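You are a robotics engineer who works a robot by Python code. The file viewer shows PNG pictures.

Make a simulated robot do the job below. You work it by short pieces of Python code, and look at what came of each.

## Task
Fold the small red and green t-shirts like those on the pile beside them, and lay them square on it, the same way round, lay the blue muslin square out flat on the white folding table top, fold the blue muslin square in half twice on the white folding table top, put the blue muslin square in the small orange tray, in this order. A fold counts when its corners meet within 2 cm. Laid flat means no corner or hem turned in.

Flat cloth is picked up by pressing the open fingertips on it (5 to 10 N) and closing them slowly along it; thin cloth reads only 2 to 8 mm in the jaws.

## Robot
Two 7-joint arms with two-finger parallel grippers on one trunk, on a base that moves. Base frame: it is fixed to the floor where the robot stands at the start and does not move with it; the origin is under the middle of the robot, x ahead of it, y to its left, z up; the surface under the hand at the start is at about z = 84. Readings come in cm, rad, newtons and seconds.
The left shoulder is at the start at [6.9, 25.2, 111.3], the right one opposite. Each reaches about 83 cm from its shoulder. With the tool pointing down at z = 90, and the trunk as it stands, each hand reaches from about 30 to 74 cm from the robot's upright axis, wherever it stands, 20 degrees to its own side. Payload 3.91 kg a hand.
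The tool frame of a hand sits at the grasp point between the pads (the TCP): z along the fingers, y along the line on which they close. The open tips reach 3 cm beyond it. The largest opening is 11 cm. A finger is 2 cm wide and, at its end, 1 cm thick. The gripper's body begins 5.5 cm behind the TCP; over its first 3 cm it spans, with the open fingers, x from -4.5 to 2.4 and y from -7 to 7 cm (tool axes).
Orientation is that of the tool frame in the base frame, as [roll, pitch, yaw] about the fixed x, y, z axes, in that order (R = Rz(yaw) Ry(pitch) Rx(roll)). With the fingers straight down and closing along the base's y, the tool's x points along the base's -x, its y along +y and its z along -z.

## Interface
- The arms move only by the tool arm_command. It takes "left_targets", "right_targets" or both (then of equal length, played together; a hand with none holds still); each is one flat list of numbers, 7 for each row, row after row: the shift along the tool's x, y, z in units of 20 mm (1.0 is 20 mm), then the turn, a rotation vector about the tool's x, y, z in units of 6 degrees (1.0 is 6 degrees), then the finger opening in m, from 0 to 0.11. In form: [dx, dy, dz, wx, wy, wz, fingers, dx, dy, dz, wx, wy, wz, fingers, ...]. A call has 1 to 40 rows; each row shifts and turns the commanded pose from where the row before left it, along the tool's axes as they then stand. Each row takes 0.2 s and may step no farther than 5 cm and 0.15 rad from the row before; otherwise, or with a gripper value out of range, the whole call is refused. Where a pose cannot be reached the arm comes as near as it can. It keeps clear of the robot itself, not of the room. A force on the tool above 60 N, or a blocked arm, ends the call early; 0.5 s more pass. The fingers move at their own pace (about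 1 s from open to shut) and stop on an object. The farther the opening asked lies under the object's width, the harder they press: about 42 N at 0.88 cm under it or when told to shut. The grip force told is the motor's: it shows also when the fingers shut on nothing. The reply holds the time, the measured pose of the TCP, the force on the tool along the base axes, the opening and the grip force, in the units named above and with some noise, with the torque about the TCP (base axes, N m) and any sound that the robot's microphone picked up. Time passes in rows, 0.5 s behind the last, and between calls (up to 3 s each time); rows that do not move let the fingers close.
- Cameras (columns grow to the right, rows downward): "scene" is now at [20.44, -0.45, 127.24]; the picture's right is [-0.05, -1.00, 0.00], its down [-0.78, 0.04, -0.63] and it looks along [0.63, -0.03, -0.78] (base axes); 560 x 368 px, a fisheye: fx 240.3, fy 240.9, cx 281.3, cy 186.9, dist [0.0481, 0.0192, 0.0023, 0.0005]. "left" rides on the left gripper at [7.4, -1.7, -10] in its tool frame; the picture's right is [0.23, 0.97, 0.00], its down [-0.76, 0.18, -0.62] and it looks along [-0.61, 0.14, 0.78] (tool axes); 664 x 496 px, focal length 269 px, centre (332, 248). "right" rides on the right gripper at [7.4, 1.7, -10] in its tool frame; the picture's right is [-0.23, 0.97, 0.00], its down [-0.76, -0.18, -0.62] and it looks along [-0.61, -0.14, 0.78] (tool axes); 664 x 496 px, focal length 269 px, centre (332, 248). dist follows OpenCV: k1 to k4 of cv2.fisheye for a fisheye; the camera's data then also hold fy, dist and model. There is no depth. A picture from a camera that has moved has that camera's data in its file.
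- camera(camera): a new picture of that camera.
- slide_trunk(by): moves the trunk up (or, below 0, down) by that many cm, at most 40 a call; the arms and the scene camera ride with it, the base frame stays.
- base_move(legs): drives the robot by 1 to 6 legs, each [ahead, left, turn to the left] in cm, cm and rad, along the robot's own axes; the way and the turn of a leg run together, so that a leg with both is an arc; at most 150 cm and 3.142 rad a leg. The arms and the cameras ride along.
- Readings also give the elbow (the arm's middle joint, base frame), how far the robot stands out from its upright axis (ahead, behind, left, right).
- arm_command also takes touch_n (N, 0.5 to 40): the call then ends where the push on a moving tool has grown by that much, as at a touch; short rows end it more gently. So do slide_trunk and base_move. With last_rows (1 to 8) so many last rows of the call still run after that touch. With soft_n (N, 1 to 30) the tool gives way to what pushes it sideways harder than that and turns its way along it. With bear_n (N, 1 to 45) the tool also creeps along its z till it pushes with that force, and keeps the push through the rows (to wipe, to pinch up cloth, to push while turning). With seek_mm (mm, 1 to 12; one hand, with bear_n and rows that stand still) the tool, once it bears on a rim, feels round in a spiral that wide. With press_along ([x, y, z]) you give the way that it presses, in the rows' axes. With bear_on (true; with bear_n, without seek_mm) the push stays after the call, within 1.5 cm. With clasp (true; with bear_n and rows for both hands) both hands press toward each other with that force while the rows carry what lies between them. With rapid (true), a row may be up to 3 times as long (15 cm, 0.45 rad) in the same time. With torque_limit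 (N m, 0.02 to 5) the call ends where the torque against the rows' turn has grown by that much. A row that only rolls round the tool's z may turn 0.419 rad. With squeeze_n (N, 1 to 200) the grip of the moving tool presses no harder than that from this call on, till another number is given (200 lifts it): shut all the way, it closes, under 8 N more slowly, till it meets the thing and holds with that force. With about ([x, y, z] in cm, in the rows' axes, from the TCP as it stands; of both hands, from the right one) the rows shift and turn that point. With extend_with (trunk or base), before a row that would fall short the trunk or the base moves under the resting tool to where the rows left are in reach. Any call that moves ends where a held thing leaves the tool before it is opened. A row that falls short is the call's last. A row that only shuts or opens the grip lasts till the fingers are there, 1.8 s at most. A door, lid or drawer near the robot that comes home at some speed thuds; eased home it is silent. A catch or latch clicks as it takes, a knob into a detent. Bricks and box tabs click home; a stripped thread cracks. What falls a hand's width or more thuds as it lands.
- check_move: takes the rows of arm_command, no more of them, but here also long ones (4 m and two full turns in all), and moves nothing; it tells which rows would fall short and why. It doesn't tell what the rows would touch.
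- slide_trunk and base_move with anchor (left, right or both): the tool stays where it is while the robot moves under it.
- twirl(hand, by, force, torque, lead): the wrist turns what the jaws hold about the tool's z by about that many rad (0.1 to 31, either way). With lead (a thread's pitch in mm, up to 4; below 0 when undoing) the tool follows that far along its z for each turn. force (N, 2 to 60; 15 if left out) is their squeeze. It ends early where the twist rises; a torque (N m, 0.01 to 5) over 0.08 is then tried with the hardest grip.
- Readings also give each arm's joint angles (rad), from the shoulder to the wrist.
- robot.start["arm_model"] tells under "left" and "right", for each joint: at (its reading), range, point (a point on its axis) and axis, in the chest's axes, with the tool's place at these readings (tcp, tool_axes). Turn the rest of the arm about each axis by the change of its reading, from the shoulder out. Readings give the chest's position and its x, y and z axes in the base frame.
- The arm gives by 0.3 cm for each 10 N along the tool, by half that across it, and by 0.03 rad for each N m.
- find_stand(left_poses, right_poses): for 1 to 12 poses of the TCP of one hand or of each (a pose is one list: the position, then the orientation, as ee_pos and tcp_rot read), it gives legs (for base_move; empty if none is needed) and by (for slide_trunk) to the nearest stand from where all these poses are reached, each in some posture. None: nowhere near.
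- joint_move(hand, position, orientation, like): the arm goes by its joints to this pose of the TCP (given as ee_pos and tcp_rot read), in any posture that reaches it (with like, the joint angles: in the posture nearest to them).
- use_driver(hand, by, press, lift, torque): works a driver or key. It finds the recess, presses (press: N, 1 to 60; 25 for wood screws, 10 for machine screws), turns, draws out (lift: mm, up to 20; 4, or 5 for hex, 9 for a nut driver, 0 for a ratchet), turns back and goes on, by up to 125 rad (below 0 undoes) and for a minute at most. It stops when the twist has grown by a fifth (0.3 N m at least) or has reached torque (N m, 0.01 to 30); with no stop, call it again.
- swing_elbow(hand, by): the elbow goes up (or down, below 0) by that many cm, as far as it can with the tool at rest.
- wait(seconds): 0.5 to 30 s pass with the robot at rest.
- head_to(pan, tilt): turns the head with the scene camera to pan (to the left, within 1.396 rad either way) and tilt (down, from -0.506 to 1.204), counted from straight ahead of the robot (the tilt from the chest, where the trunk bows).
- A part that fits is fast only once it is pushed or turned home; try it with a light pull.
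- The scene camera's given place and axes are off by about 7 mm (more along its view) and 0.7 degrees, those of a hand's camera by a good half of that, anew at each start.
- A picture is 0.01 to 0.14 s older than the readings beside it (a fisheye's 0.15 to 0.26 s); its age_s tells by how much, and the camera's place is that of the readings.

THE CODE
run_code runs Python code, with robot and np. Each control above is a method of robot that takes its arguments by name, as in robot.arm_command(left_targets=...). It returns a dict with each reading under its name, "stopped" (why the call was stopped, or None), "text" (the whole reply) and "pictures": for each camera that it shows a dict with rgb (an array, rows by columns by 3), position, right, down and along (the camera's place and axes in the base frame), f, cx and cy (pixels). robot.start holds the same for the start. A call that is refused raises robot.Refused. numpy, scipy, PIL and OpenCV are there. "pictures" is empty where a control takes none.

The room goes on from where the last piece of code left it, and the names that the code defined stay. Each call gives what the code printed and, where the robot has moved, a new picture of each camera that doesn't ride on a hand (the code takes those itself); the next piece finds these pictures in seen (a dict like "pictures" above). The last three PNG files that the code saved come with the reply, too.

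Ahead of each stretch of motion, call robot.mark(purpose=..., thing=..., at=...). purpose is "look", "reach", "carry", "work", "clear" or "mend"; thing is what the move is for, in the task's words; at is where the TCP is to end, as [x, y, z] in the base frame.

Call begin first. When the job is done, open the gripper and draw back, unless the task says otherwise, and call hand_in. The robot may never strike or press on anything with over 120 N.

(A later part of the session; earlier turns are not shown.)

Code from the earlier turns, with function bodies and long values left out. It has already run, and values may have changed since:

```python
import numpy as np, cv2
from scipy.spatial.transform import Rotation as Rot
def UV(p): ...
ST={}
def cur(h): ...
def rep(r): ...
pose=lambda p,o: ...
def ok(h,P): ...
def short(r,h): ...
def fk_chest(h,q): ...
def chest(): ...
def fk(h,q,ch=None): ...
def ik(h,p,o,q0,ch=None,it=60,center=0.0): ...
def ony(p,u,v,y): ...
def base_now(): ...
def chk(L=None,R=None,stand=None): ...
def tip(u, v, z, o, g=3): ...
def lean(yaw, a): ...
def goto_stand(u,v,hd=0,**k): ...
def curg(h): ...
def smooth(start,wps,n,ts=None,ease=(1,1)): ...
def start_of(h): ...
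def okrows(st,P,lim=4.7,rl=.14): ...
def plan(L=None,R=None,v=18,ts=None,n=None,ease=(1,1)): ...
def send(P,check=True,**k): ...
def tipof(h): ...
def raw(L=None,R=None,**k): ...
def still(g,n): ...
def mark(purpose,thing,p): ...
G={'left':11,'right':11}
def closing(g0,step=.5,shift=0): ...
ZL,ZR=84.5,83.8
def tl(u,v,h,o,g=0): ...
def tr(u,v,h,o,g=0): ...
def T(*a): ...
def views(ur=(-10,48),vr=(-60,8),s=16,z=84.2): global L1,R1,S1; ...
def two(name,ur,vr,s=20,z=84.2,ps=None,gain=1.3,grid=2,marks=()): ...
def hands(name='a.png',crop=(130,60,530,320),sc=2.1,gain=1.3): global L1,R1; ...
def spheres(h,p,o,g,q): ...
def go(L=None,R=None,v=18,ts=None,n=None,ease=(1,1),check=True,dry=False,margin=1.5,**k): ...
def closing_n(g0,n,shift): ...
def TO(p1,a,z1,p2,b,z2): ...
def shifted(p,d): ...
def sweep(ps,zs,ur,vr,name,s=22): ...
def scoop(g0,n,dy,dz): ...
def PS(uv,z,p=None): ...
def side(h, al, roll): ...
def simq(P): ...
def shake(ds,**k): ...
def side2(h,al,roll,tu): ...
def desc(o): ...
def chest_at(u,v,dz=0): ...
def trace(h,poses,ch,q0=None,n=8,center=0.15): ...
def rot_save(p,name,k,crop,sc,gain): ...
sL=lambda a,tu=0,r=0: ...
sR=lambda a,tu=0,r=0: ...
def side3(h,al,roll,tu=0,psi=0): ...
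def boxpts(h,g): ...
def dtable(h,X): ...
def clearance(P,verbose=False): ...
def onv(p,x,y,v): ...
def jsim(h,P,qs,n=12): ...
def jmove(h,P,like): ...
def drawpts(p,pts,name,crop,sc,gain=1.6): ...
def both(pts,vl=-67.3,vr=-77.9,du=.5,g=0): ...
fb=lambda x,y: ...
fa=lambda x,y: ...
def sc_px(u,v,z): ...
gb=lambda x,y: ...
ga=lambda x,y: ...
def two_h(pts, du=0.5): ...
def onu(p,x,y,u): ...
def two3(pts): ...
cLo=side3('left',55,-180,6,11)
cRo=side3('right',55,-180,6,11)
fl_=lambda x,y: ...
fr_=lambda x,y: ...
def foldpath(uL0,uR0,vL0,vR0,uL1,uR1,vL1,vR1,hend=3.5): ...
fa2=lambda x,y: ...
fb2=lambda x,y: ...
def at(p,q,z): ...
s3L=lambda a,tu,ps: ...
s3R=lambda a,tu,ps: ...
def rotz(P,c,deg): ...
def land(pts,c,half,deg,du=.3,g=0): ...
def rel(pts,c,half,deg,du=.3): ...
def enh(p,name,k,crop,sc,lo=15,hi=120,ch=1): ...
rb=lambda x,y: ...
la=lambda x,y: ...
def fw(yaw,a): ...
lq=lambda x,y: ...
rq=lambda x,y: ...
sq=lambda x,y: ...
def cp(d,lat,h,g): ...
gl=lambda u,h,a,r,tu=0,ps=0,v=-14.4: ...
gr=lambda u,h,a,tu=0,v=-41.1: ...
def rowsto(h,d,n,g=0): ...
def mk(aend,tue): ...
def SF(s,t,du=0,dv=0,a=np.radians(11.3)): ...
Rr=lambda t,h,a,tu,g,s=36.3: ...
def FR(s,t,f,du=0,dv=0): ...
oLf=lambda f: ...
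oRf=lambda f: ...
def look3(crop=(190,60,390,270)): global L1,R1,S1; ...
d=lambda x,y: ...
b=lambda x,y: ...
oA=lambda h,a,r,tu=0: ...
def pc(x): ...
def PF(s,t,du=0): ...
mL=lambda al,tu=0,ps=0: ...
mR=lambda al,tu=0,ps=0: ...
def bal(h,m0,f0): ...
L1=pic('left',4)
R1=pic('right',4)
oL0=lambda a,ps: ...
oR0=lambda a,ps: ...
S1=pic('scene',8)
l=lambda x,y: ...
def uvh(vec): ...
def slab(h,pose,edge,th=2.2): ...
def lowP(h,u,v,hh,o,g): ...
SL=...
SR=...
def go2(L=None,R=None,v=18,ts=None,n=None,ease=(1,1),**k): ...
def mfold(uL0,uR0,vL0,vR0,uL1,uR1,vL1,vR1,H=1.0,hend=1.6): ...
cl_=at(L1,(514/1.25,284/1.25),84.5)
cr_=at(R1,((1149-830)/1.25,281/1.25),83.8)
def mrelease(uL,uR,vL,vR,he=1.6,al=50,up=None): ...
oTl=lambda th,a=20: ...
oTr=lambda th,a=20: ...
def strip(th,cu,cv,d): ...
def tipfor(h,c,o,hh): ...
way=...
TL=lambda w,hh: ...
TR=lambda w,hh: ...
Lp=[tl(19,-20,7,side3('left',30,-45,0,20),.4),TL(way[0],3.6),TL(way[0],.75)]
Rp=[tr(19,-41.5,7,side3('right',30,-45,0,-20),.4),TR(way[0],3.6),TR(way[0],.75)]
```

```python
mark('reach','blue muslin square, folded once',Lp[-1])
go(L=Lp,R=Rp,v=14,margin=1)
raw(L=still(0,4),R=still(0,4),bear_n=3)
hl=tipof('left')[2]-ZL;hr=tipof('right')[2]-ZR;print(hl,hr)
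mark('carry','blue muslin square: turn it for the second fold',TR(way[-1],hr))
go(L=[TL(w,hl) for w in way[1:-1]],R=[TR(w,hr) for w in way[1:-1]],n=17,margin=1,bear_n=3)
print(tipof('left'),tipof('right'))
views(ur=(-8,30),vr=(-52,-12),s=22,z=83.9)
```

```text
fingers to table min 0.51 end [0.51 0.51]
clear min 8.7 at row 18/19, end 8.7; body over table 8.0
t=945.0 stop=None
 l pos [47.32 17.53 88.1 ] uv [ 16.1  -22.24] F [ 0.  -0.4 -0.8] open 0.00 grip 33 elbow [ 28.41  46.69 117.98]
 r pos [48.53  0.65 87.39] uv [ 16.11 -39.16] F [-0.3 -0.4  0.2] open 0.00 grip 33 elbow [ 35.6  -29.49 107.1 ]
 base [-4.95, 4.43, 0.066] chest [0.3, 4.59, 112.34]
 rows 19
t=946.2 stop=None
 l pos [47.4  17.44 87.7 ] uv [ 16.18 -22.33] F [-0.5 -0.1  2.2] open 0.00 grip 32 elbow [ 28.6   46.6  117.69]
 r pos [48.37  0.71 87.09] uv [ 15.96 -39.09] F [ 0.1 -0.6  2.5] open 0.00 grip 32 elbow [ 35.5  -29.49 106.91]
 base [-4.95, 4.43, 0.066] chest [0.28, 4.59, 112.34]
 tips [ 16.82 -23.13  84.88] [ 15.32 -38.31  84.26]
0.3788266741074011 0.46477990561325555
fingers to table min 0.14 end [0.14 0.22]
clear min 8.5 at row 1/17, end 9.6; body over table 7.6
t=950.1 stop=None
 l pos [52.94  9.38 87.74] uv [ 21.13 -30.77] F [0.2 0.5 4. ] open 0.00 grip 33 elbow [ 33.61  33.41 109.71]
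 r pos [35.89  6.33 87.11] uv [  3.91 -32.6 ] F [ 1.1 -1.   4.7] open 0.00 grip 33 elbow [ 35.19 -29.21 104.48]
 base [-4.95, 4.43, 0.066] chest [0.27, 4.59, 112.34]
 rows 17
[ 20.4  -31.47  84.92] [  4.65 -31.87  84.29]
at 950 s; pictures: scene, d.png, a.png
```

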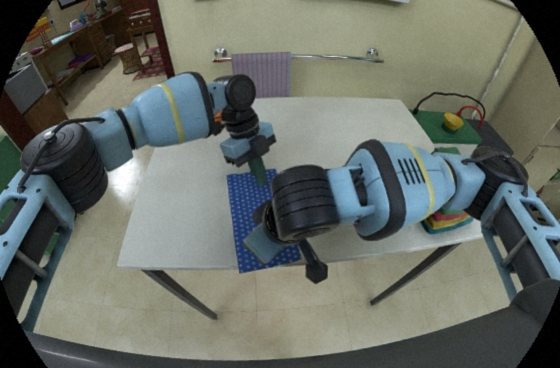

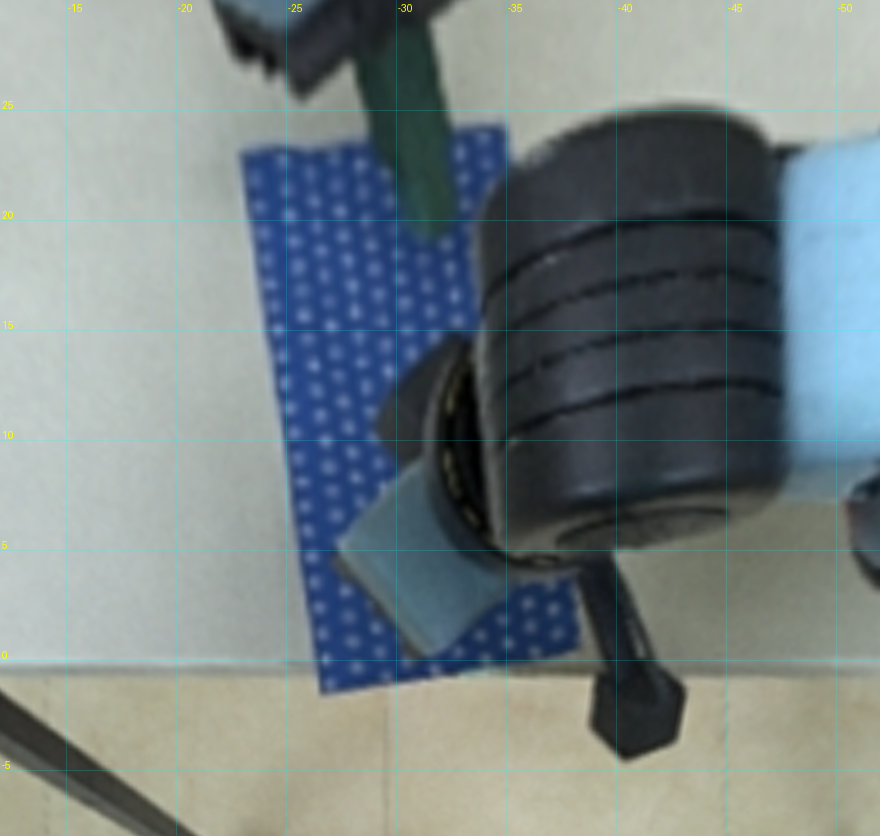

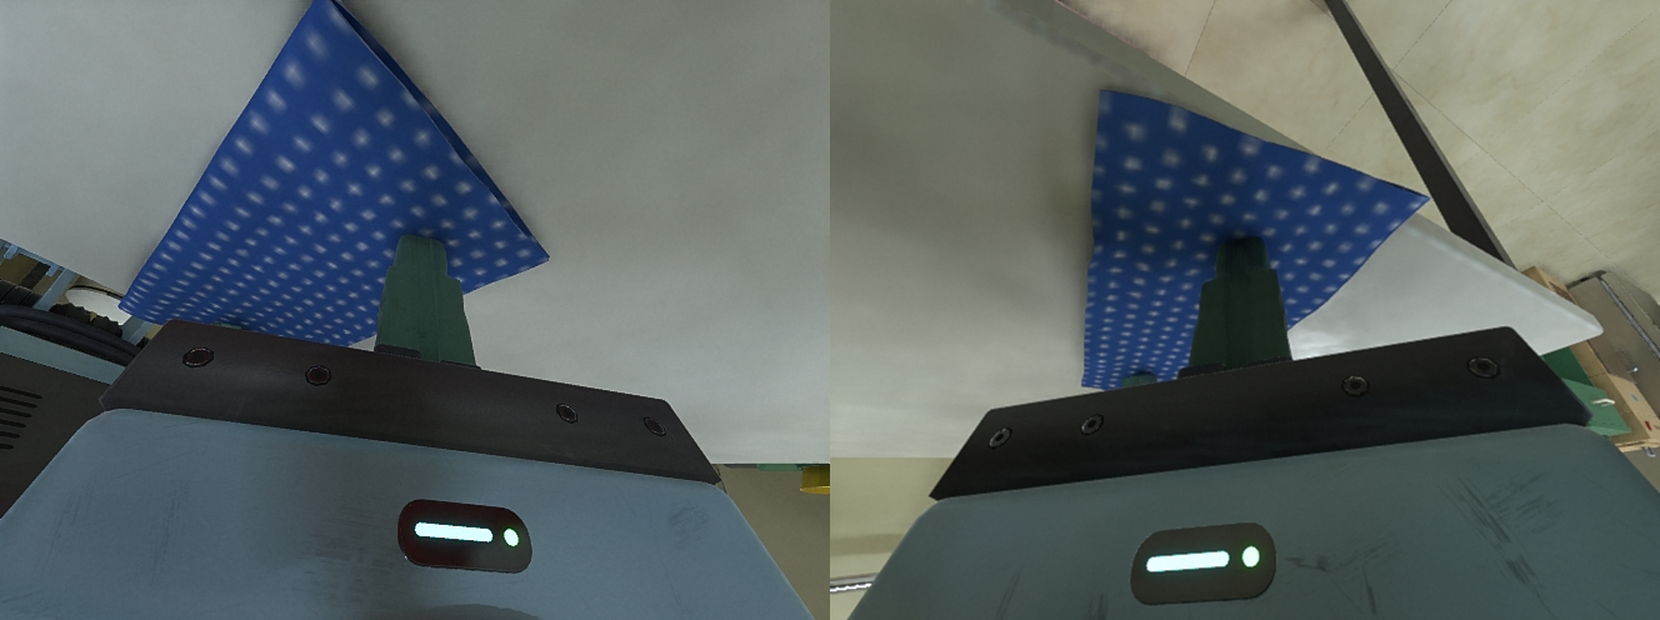

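```python
pl=tipof('left');pr=tipof('right')
rz=lambda o,d:Rot.from_euler('z',np.radians(d))*o
go(L=[tl(pl[0]-2.3,pl[1]-2.45,pl[2]-ZL,rz(cur('left')[1],-8),0)],R=[tr(pr[0]-2.45,pr[1],pr[2]-ZR,rz(cur('right')[1],-8),0)],n=5,margin=1,bear_n=3)
print(tipof('left'),tipof('right'))
views(ur=(-8,30),vr=(-52,-12),s=22,z=83.9)
```

```text
fingers to table min 0.18 end [0.18 0.25]
clear min 9.5 at row 2/5, end 9.6; body over table 7.7
t=951.4 stop=None
 l pos [51.01  6.7  87.74] uv [ 19.01 -33.3 ] F [-0.3  0.   0.5] open 0.00 grip 32 elbow [ 33.71  31.99 109.6 ]
 r pos [33.46  6.35 87.08] uv [  1.48 -32.41] F [ 1.6 -0.3  6.9] open 0.00 grip 32 elbow [ 35.34 -28.02 103.7 ]
 base [-4.95, 4.43, 0.066] chest [0.29, 4.59, 112.34]
 rows 5
[ 18.2  -33.91  84.92] [  2.34 -31.78  84.27]
at 951 s; pictures: scene, d.png, a.png
```

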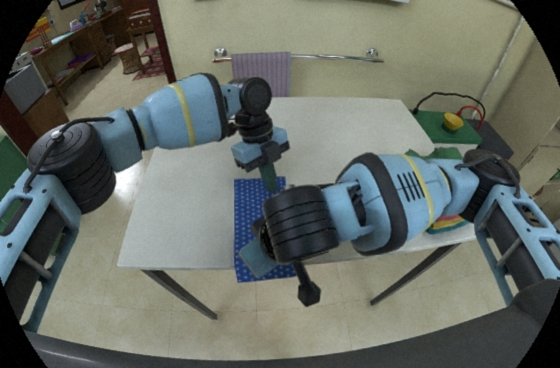

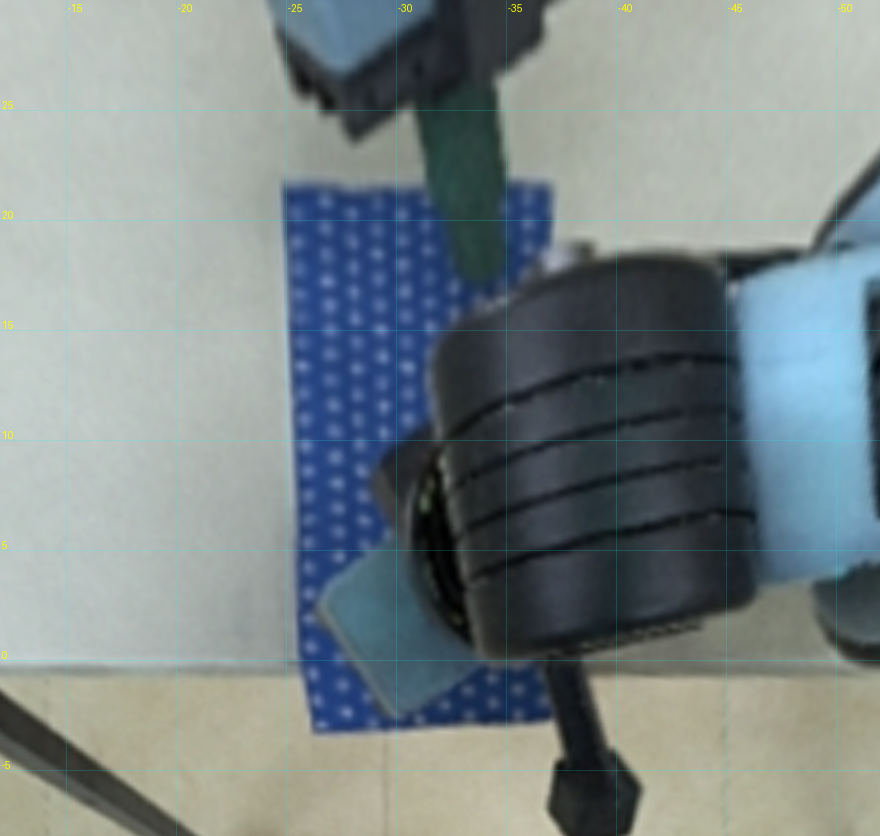

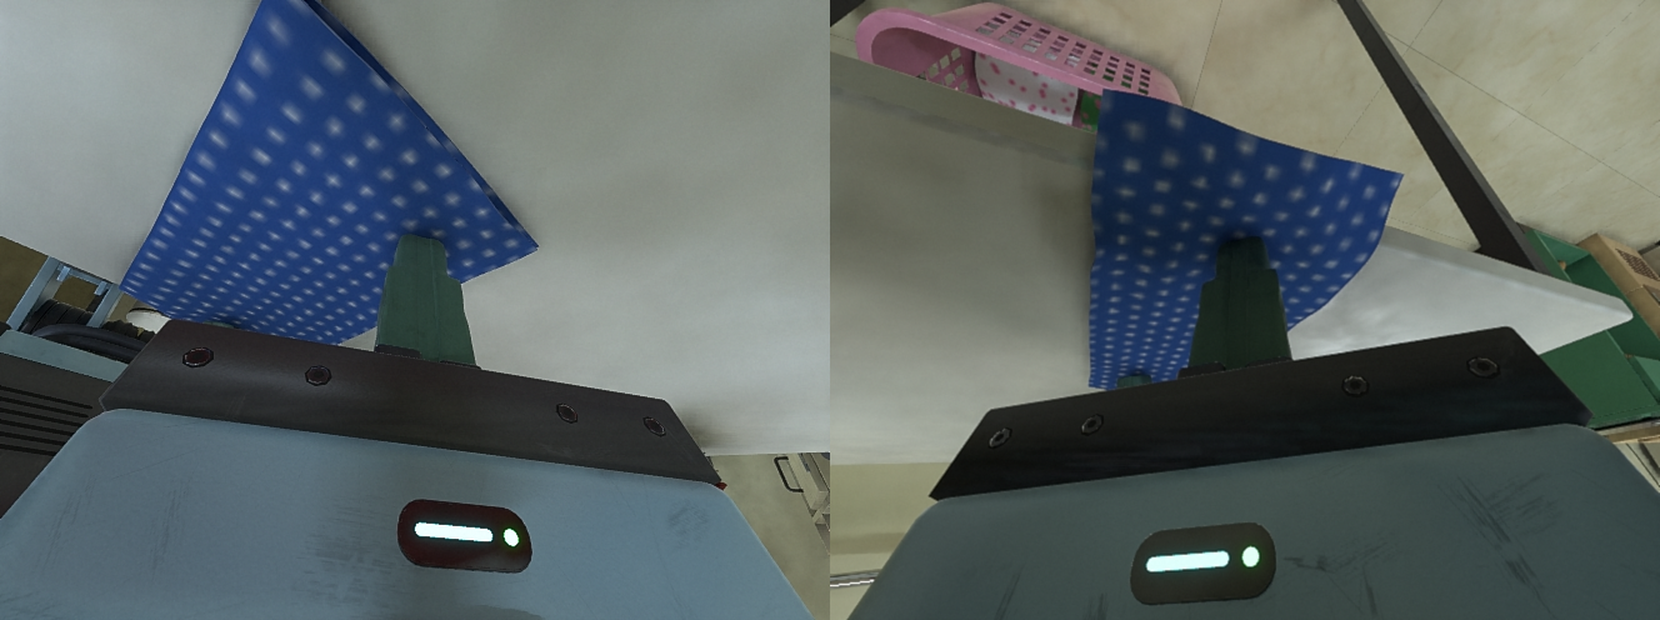

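```python
import inspect
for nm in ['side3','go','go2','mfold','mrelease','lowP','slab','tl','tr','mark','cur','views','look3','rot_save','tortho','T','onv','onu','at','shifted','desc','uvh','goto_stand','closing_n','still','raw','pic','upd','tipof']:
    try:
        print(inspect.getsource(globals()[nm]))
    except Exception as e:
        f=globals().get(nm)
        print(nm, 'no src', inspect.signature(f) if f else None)
```

```text
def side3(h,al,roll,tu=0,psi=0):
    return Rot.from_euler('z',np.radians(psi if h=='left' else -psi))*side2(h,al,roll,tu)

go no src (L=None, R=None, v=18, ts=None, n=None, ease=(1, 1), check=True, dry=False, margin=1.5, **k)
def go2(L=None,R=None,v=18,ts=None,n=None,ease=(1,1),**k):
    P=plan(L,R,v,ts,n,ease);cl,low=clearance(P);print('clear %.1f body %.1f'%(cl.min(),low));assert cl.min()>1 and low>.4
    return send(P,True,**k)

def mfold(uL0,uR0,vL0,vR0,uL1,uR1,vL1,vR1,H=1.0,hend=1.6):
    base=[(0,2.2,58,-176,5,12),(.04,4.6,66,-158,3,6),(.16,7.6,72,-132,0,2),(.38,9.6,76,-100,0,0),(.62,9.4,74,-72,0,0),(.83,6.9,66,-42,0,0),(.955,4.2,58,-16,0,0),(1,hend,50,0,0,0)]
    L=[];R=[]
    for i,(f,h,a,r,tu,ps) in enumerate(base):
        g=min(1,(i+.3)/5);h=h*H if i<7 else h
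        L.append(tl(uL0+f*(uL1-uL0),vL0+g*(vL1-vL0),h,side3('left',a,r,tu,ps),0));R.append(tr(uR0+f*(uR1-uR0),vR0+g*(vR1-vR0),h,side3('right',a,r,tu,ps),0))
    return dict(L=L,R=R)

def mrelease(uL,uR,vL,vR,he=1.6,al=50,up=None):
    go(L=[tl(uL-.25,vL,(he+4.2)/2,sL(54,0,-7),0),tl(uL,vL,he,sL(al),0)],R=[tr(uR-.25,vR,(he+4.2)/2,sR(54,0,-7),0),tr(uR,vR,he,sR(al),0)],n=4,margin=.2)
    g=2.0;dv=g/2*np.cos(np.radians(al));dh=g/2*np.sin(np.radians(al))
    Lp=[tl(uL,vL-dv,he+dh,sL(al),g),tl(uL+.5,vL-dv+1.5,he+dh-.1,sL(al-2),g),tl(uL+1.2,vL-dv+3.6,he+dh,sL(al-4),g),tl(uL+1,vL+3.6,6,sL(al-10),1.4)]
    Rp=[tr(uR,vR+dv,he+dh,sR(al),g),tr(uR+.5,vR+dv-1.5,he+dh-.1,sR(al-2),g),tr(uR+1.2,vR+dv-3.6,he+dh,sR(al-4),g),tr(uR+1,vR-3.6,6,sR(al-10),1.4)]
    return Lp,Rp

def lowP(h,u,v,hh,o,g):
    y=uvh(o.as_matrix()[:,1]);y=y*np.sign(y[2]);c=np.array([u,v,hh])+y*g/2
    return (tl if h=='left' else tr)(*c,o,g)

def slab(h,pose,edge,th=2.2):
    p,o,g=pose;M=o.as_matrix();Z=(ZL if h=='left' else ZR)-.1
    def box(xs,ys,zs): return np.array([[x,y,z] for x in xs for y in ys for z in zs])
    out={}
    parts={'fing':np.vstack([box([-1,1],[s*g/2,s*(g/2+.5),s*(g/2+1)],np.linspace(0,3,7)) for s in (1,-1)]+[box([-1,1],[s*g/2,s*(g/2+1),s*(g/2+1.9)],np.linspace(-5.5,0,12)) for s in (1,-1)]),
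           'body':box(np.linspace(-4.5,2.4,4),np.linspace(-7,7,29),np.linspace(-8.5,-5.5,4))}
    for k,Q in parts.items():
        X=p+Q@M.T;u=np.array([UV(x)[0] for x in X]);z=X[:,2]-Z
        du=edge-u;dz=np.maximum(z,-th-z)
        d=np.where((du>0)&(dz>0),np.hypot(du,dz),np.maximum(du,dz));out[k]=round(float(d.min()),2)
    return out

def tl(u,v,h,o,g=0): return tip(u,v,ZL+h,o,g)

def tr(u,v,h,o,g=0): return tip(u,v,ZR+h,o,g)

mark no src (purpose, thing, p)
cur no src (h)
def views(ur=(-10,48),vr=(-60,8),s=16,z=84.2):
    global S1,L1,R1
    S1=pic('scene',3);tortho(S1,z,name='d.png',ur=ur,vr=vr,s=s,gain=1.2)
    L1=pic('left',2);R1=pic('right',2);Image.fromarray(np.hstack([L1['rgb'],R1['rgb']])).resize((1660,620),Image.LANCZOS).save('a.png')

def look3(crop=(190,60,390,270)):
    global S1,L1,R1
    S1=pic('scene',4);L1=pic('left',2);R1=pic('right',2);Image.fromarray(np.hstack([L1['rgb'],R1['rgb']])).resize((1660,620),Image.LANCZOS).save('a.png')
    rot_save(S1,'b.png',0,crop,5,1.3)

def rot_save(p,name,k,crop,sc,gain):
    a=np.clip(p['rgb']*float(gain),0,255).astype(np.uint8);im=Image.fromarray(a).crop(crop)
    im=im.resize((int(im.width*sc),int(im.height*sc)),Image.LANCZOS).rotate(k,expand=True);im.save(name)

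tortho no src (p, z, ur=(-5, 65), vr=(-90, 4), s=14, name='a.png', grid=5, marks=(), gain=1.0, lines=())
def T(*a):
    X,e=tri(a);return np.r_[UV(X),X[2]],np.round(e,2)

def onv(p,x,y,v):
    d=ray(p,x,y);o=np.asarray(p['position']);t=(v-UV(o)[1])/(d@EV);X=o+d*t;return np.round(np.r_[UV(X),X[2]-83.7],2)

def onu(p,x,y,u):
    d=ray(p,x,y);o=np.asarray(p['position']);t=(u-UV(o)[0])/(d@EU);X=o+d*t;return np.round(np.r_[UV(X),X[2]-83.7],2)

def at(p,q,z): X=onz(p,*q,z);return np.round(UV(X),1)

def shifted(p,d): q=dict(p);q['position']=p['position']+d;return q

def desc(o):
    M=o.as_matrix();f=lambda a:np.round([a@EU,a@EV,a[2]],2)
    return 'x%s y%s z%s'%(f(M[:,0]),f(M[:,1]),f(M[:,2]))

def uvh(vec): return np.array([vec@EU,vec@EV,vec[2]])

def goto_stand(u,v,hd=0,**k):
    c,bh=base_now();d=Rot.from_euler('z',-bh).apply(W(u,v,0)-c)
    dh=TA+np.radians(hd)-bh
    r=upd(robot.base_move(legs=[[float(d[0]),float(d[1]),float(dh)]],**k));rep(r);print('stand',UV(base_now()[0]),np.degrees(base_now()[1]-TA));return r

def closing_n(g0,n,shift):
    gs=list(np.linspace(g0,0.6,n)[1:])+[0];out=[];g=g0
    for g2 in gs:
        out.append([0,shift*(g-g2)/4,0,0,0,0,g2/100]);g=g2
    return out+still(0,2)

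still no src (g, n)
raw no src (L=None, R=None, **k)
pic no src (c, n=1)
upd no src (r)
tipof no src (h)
at 951 s; pictures: none, as the robot has not moved
```

```python
look3(crop=(170,90,400,330))
for h in ('left','right'):
    p,o,g=cur(h); print(h,np.round(UV(p),1),np.round(p[2],1),desc(o),g, np.round(UV(tipof(h)),1))
for nm in ['cLo','cRo','oLs','oRs']:
    print(nm,desc(globals()[nm]))
print('SL',[ (np.round(UV(p),2),round(p[2]-ZL,2),g) for p,o,g in SL])
print('SR',[ (np.round(UV(p),2),round(p[2]-ZR,2),g) for p,o,g in SR])
print(ZL,ZR)
import dis
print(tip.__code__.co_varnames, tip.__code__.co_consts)
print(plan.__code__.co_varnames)
```

```text
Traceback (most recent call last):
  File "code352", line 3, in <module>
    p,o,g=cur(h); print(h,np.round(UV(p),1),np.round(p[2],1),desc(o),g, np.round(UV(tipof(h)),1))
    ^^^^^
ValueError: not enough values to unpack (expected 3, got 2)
at 951 s; pictures: a.png, b.png
```

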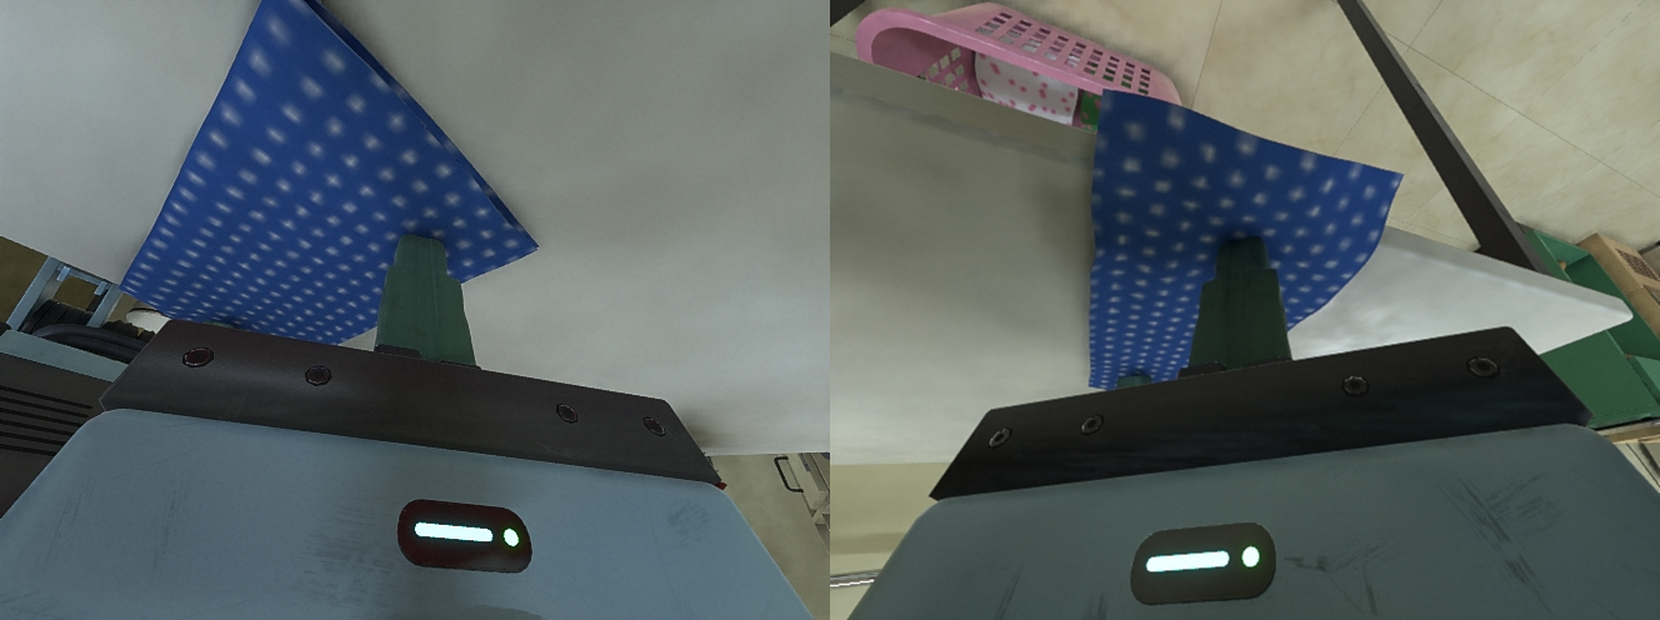

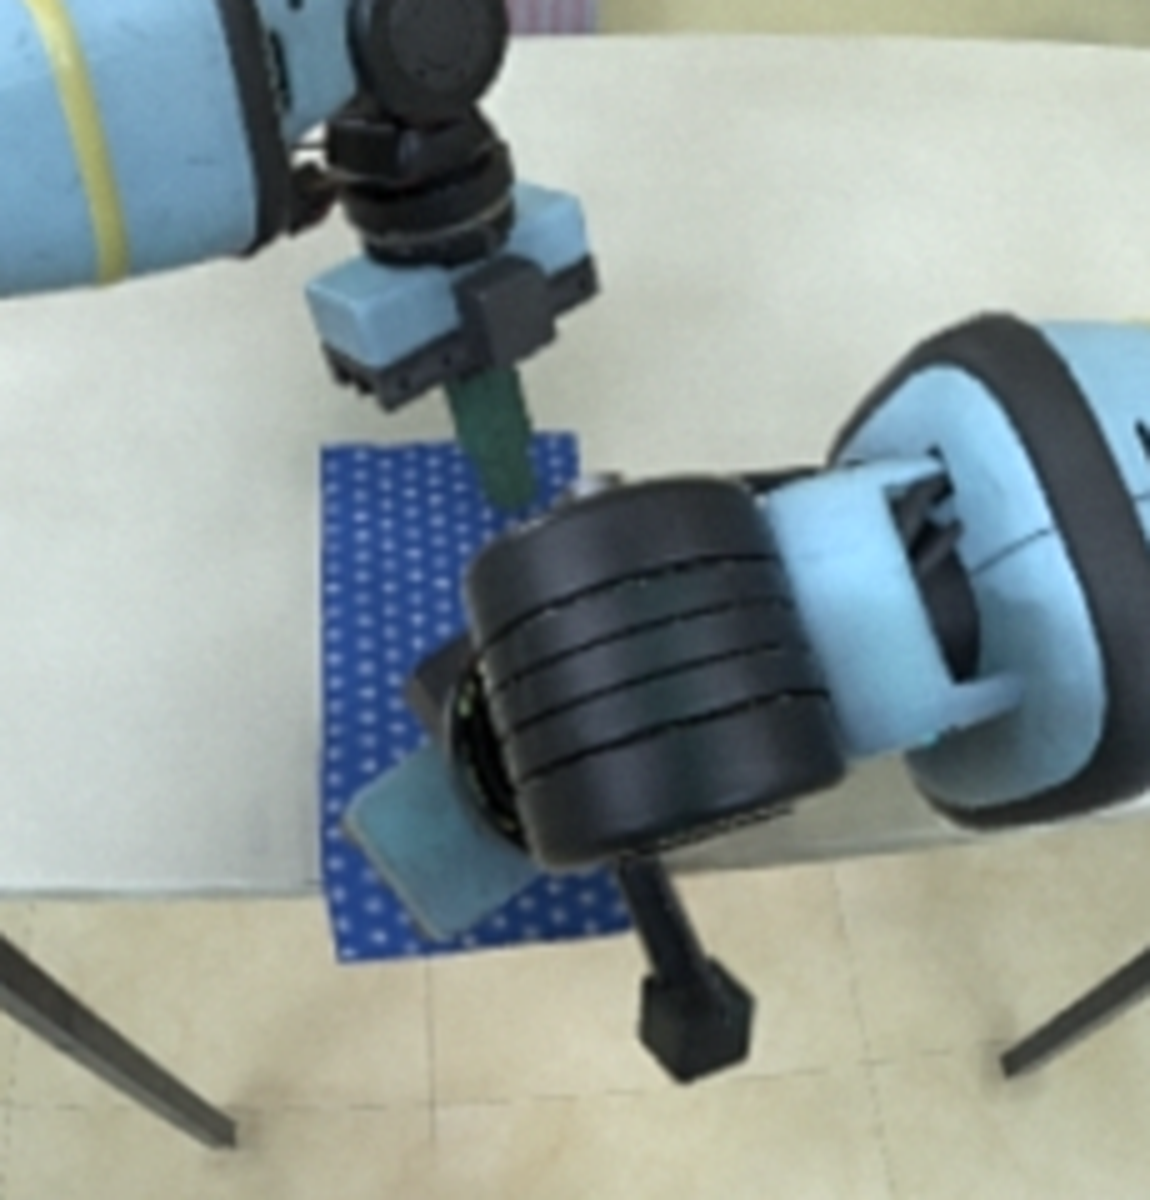

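```python
for h in ('left','right'):
    p,o=cur(h); print(h,np.round(UV(p),1),np.round(p[2],1),desc(o), np.round(UV(tipof(h)),1), round(tipof(h)[2]-83.7,2))
for nm in ['cLo','cRo','oLs','oRs']:
    print(nm,desc(globals()[nm]))
print('SL',[ (np.round(UV(p),2),round(p[2]-ZL,2),g) for p,o,g in SL])
print('SR',[ (np.round(UV(p),2),round(p[2]-ZR,2),g) for p,o,g in SR])
print(ZL,ZR,G)
import dis,io
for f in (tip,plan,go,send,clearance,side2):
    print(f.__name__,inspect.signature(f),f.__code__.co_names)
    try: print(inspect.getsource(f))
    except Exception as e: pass
print(ST.keys() if isinstance(ST,dict) else ST)
```

```text
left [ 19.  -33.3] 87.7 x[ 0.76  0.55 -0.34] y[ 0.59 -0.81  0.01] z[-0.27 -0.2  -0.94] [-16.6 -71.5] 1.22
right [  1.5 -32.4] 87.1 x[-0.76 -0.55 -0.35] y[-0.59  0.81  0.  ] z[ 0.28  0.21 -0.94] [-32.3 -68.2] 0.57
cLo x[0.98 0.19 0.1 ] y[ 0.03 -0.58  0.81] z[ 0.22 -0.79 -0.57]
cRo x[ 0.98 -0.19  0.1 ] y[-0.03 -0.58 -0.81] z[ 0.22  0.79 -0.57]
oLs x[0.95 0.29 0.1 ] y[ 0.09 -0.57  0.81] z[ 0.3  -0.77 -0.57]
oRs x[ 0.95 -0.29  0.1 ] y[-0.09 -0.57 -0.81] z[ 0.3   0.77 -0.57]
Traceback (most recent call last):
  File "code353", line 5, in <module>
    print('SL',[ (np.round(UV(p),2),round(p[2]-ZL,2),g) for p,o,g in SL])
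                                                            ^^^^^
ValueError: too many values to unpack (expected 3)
at 951 s; pictures: none, as the robot has not moved
```

```python
print(SL);print(SR)
print(ZL,ZR,G)
for h in ('left','right'): print(tipof(h))
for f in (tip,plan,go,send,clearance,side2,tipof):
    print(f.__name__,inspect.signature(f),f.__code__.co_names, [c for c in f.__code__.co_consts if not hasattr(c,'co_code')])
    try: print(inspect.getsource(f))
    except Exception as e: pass
print(ST.keys() if isinstance(ST,dict) else ST)
```

```text
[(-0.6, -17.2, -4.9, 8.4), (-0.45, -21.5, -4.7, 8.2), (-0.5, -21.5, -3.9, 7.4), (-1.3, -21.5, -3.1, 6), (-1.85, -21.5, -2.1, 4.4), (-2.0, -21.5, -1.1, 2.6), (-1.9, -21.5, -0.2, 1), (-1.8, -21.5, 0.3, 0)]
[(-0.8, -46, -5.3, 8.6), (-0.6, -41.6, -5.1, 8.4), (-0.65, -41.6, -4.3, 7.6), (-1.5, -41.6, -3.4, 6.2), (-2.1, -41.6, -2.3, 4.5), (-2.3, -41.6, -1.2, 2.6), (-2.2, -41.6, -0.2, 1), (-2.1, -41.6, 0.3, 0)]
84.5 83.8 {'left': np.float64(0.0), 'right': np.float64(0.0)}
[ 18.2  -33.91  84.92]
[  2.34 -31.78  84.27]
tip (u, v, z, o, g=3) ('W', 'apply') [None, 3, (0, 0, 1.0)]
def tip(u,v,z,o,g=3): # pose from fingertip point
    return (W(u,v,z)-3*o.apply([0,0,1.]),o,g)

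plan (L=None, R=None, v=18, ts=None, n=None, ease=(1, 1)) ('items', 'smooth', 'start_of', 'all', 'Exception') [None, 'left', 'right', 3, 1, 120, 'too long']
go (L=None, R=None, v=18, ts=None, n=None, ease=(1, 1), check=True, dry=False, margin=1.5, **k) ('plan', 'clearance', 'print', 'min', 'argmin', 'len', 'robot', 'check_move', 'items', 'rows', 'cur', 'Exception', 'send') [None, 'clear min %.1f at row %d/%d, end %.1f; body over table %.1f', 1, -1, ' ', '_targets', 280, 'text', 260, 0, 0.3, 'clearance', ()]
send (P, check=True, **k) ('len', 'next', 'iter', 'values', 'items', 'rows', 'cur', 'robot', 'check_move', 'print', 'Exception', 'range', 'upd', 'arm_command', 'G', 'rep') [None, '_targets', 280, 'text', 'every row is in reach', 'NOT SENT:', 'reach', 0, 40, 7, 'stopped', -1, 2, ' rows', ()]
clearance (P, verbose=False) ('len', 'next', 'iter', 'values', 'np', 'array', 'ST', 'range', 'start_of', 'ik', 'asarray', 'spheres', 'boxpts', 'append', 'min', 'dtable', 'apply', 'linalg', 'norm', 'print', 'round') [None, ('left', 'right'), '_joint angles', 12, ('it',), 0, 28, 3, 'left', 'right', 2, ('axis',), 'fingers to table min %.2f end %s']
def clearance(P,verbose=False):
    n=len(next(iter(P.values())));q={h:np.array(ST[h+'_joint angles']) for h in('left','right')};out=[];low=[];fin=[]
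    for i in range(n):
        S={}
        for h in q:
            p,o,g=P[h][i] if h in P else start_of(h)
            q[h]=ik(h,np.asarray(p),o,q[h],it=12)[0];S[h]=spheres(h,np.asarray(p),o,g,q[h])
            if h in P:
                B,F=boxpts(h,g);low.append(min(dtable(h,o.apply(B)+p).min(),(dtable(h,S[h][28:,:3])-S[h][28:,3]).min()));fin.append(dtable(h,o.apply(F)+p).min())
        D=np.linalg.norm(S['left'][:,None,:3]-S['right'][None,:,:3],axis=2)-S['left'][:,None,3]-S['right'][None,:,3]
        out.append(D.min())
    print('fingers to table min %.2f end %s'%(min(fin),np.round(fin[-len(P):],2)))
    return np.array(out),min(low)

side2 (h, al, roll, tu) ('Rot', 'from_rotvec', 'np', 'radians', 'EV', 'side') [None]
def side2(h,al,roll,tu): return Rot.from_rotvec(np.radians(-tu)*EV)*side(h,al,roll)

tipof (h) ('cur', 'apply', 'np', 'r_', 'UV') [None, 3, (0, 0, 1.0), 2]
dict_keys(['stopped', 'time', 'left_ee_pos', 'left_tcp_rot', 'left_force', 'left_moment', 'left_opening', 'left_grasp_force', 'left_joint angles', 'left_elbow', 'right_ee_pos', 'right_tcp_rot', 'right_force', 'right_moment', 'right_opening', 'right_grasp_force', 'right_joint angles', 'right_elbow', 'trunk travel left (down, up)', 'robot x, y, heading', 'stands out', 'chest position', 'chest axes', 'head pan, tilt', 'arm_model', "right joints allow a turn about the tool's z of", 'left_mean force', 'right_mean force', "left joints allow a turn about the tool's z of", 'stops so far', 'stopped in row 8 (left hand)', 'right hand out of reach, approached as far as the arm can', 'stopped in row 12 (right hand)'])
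at 951 s; pictures: none, as the robot has not moved
```

```python
Lw=[tl(17.9,-33.6,3.2,side3('left',21,-91,0,-53),0),
    tl(12,-28,6.5,side3('left',30,-115,1,-37),1.0),
    tl(3,-23,6.8,side3('left',43,-150,4,-12),3.5),
    tl(-2.8,-21.6,4.2,side3('left',52,-174,6,6),5.8),
    tl(-1.6,-22.0,-0.3,cLo,6.6)]
Rw=[tr(2.1,-32.1,3.2,side3('right',21,-92,0,53),0),
    tr(0.5,-35,6.3,side3('right',28,-115,1,42),1.0),
    tr(-1.8,-39,6.5,side3('right',42,-150,4,26),3.5),
    tr(-3.0,-41.2,4.2,side3('right',52,-174,6,14),5.8),
    tr(-1.8,-41.1,-0.3,cRo,6.6)]
P=go(L=Lw,R=Rw,dry=True,margin=.2)
P=plan(Lw,Rw,18,None,None,(1,1))
print(len(P['left']))
for h in P:
    print(h,[ (slab(h,q,0.1 if h=='left' else 0.0)) for q in P[h][-8:]])
```

```text
fingers to table min 0.86 end [1.01 0.86]
clear min 9.6 at row 1/20, end 13.5; body over table 1.4
  right hand would fall short: row 9, 10, 11, 12, 13, 14, 15, 16, 17, 18, 19, 20 (row 9: joint 4 at its end (1 is at the shoulder); short by 0.8 cm and 0.122 rad; another posture of the arm reaches the last pose; with extend_with the robot looks for a place from
20
left [{'fing': 4.86, 'body': 8.0}, {'fing': 4.27, 'body': 7.32}, {'fing': 3.42, 'body': 6.27}, {'fing': 2.99, 'body': 5.36}, {'fing': 2.31, 'body': 4.26}, {'fing': 1.8, 'body': 2.79}, {'fing': 1.23, 'body': 1.74}, {'fing': 0.96, 'body': 1.34}]
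right [{'fing': 5.53, 'body': 11.13}, {'fing': 5.24, 'body': 10.18}, {'fing': 4.75, 'body': 9.06}, {'fing': 4.09, 'body': 7.76}, {'fing': 3.29, 'body': 6.29}, {'fing': 2.27, 'body': 4.31}, {'fing': 1.34, 'body': 2.12}, {'fing': 1.06, 'body': 1.44}]
at 951 s; pictures: scene
```

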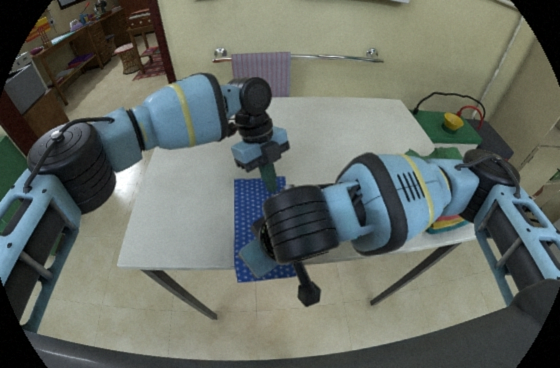

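```python
mark('clear','blue muslin square',tr(2.1,-32.1,3.4,side3('right',21,-92,0,53),0))
go(L=[tl(17.9,-33.6,3.4,side3('left',21,-91,0,-53),0)],R=[tr(2.1,-32.1,3.4,side3('right',21,-92,0,53),0)],n=3,margin=.2)
mark('reach','blue muslin square near corners',tr(-1.8,-41.1,-0.3,cRo,6.6))
goto_stand(-42,-31.6)
print(tipof('left'),tipof('right'))
Lw=[tl(9,-28.5,6.2,side3('left',30,-115,1,-37),1.0),
    tl(2,-23.5,6.6,side3('left',43,-150,3,-14),3.5),
    tl(-2.7,-21.6,4.2,side3('left',52,-174,5,4),5.8),
    tl(-1.6,-22.0,-0.3,cLo,6.6)]
Rw=[tr(-2.0,-35,5.8,side3('right',28,-113,0,31),1.0),
    tr(-2.0,-39,6.2,side3('right',42,-148,2,11),3.5),
    tr(-2.8,-41.2,4.2,side3('right',52,-173,5,8),5.8),
    tr(-1.8,-41.1,-0.3,cRo,6.6)]
P=go(L=Lw,R=Rw,dry=True,margin=.2)
look3(crop=(190,110,390,310))
```

```text
fingers to table min 0.99 end [3.14 3.13]
clear min 9.7 at row 1/3, end 9.9; body over table 8.5
t=952.5 stop=None
 l pos [50.68  7.1  90.66] uv [ 18.71 -32.88] F [-0.1 -0.1 -0.1] open 0.00 grip 33 elbow [ 33.68  32.81 110.79]
 r pos [33.21  6.   89.69] uv [  1.21 -32.74] F [ 0.  -0.4  0.1] open 0.00 grip 33 elbow [ 35.6  -28.29 105.29]
 base [-4.95, 4.43, 0.066] chest [0.3, 4.59, 112.34]
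 rows 3
t=953.8 stop=None
 l pos [45.6   6.97 90.73] uv [ 13.64 -32.65] F [-0.7  0.1  0.1] open 0.00 grip 32 elbow [ 28.6   32.62 110.8 ]
 r pos [28.11  5.83 89.74] uv [ -3.89 -32.55] F [-0.5 -0.5  0.8] open 0.00 grip 32 elbow [ 30.8 -28.4 105.3]
 base [-9.65, 4.18, 0.067] chest [-4.79, 4.28, 112.34]
stand [-41.67 -31.51] -0.23118277262348463
[ 12.78 -33.28  87.93] [ -3.07 -31.91  86.93]
fingers to table min 0.86 end [1.01 0.86]
clear min 9.7 at row 8/20, end 13.5; body over table 1.4
  every row is in reach
at 954 s; pictures: scene, a.png, b.png
```

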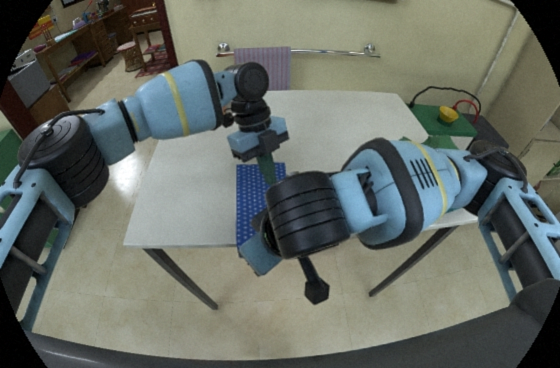

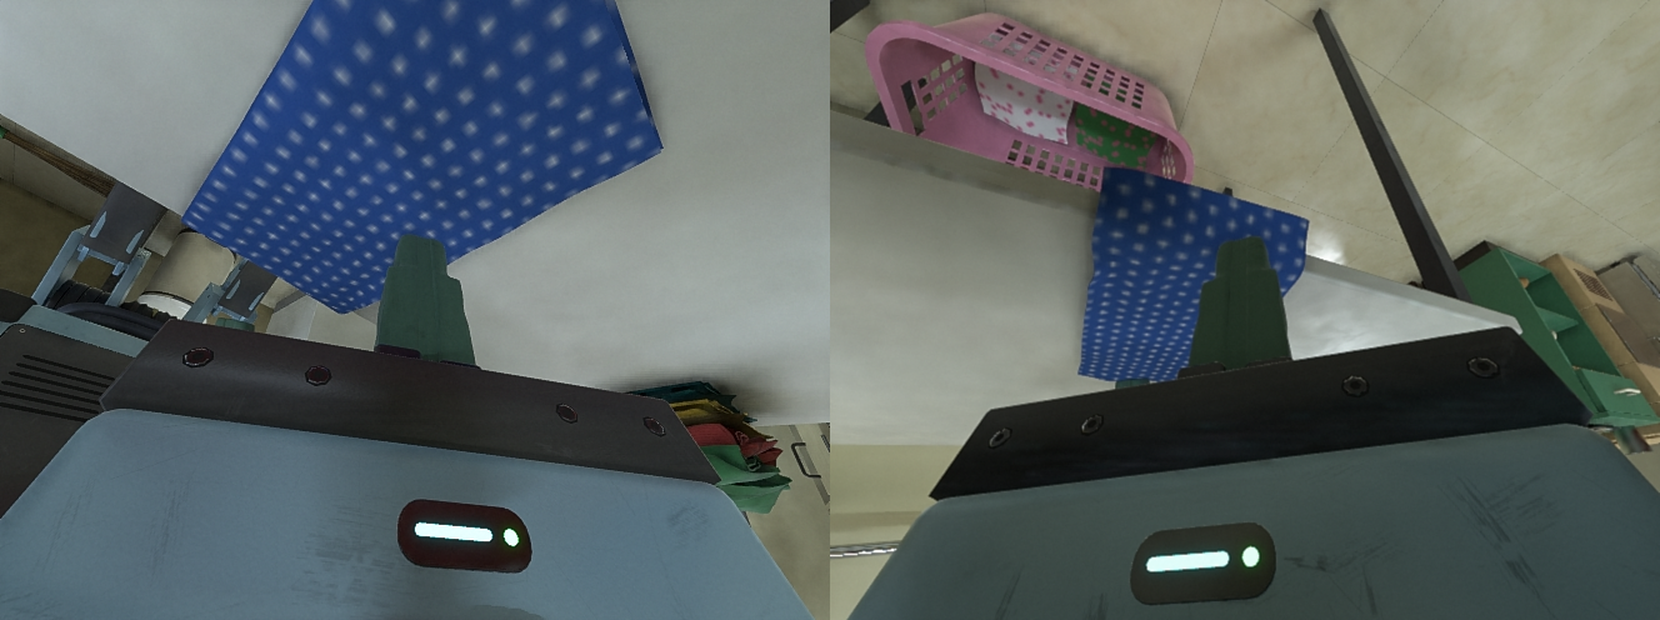

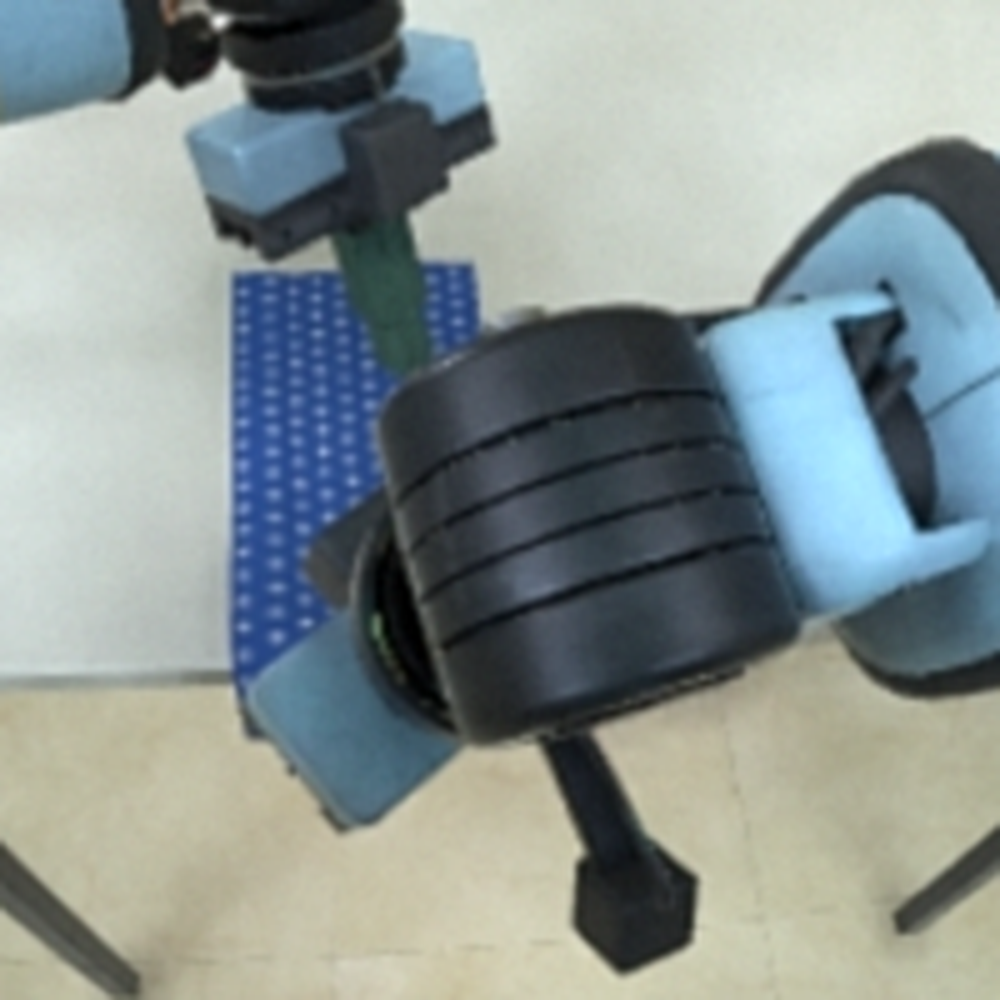

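```python
go(L=Lw,R=Rw,margin=.2)
print(tipof('left'),tipof('right'))
look3(crop=(190,110,390,310))
```

```text
fingers to table min 0.86 end [1.01 0.86]
clear min 9.7 at row 8/20, end 13.5; body over table 1.4
t=958.6 stop=None
 l pos [28.92 18.82 85.91] uv [ -2.16 -19.65] F [ 0.4 -0.8 -0.8] open 6.47 grip 0 elbow [  7.99  59.31 103.  ]
 r pos [30.41 -5.01 85.18] uv [ -2.36 -43.52] F [ 0.1 -0.7  0.5] open 6.70 grip 0 elbow [ 17.   -47.99 104.79]
 base [-9.67, 4.18, 0.067] chest [-4.71, 4.26, 112.32]
 rows 20
[ -1.51 -22.02  84.2 ] [ -1.73 -41.15  83.46]
at 959 s; pictures: scene, a.png, b.png
```

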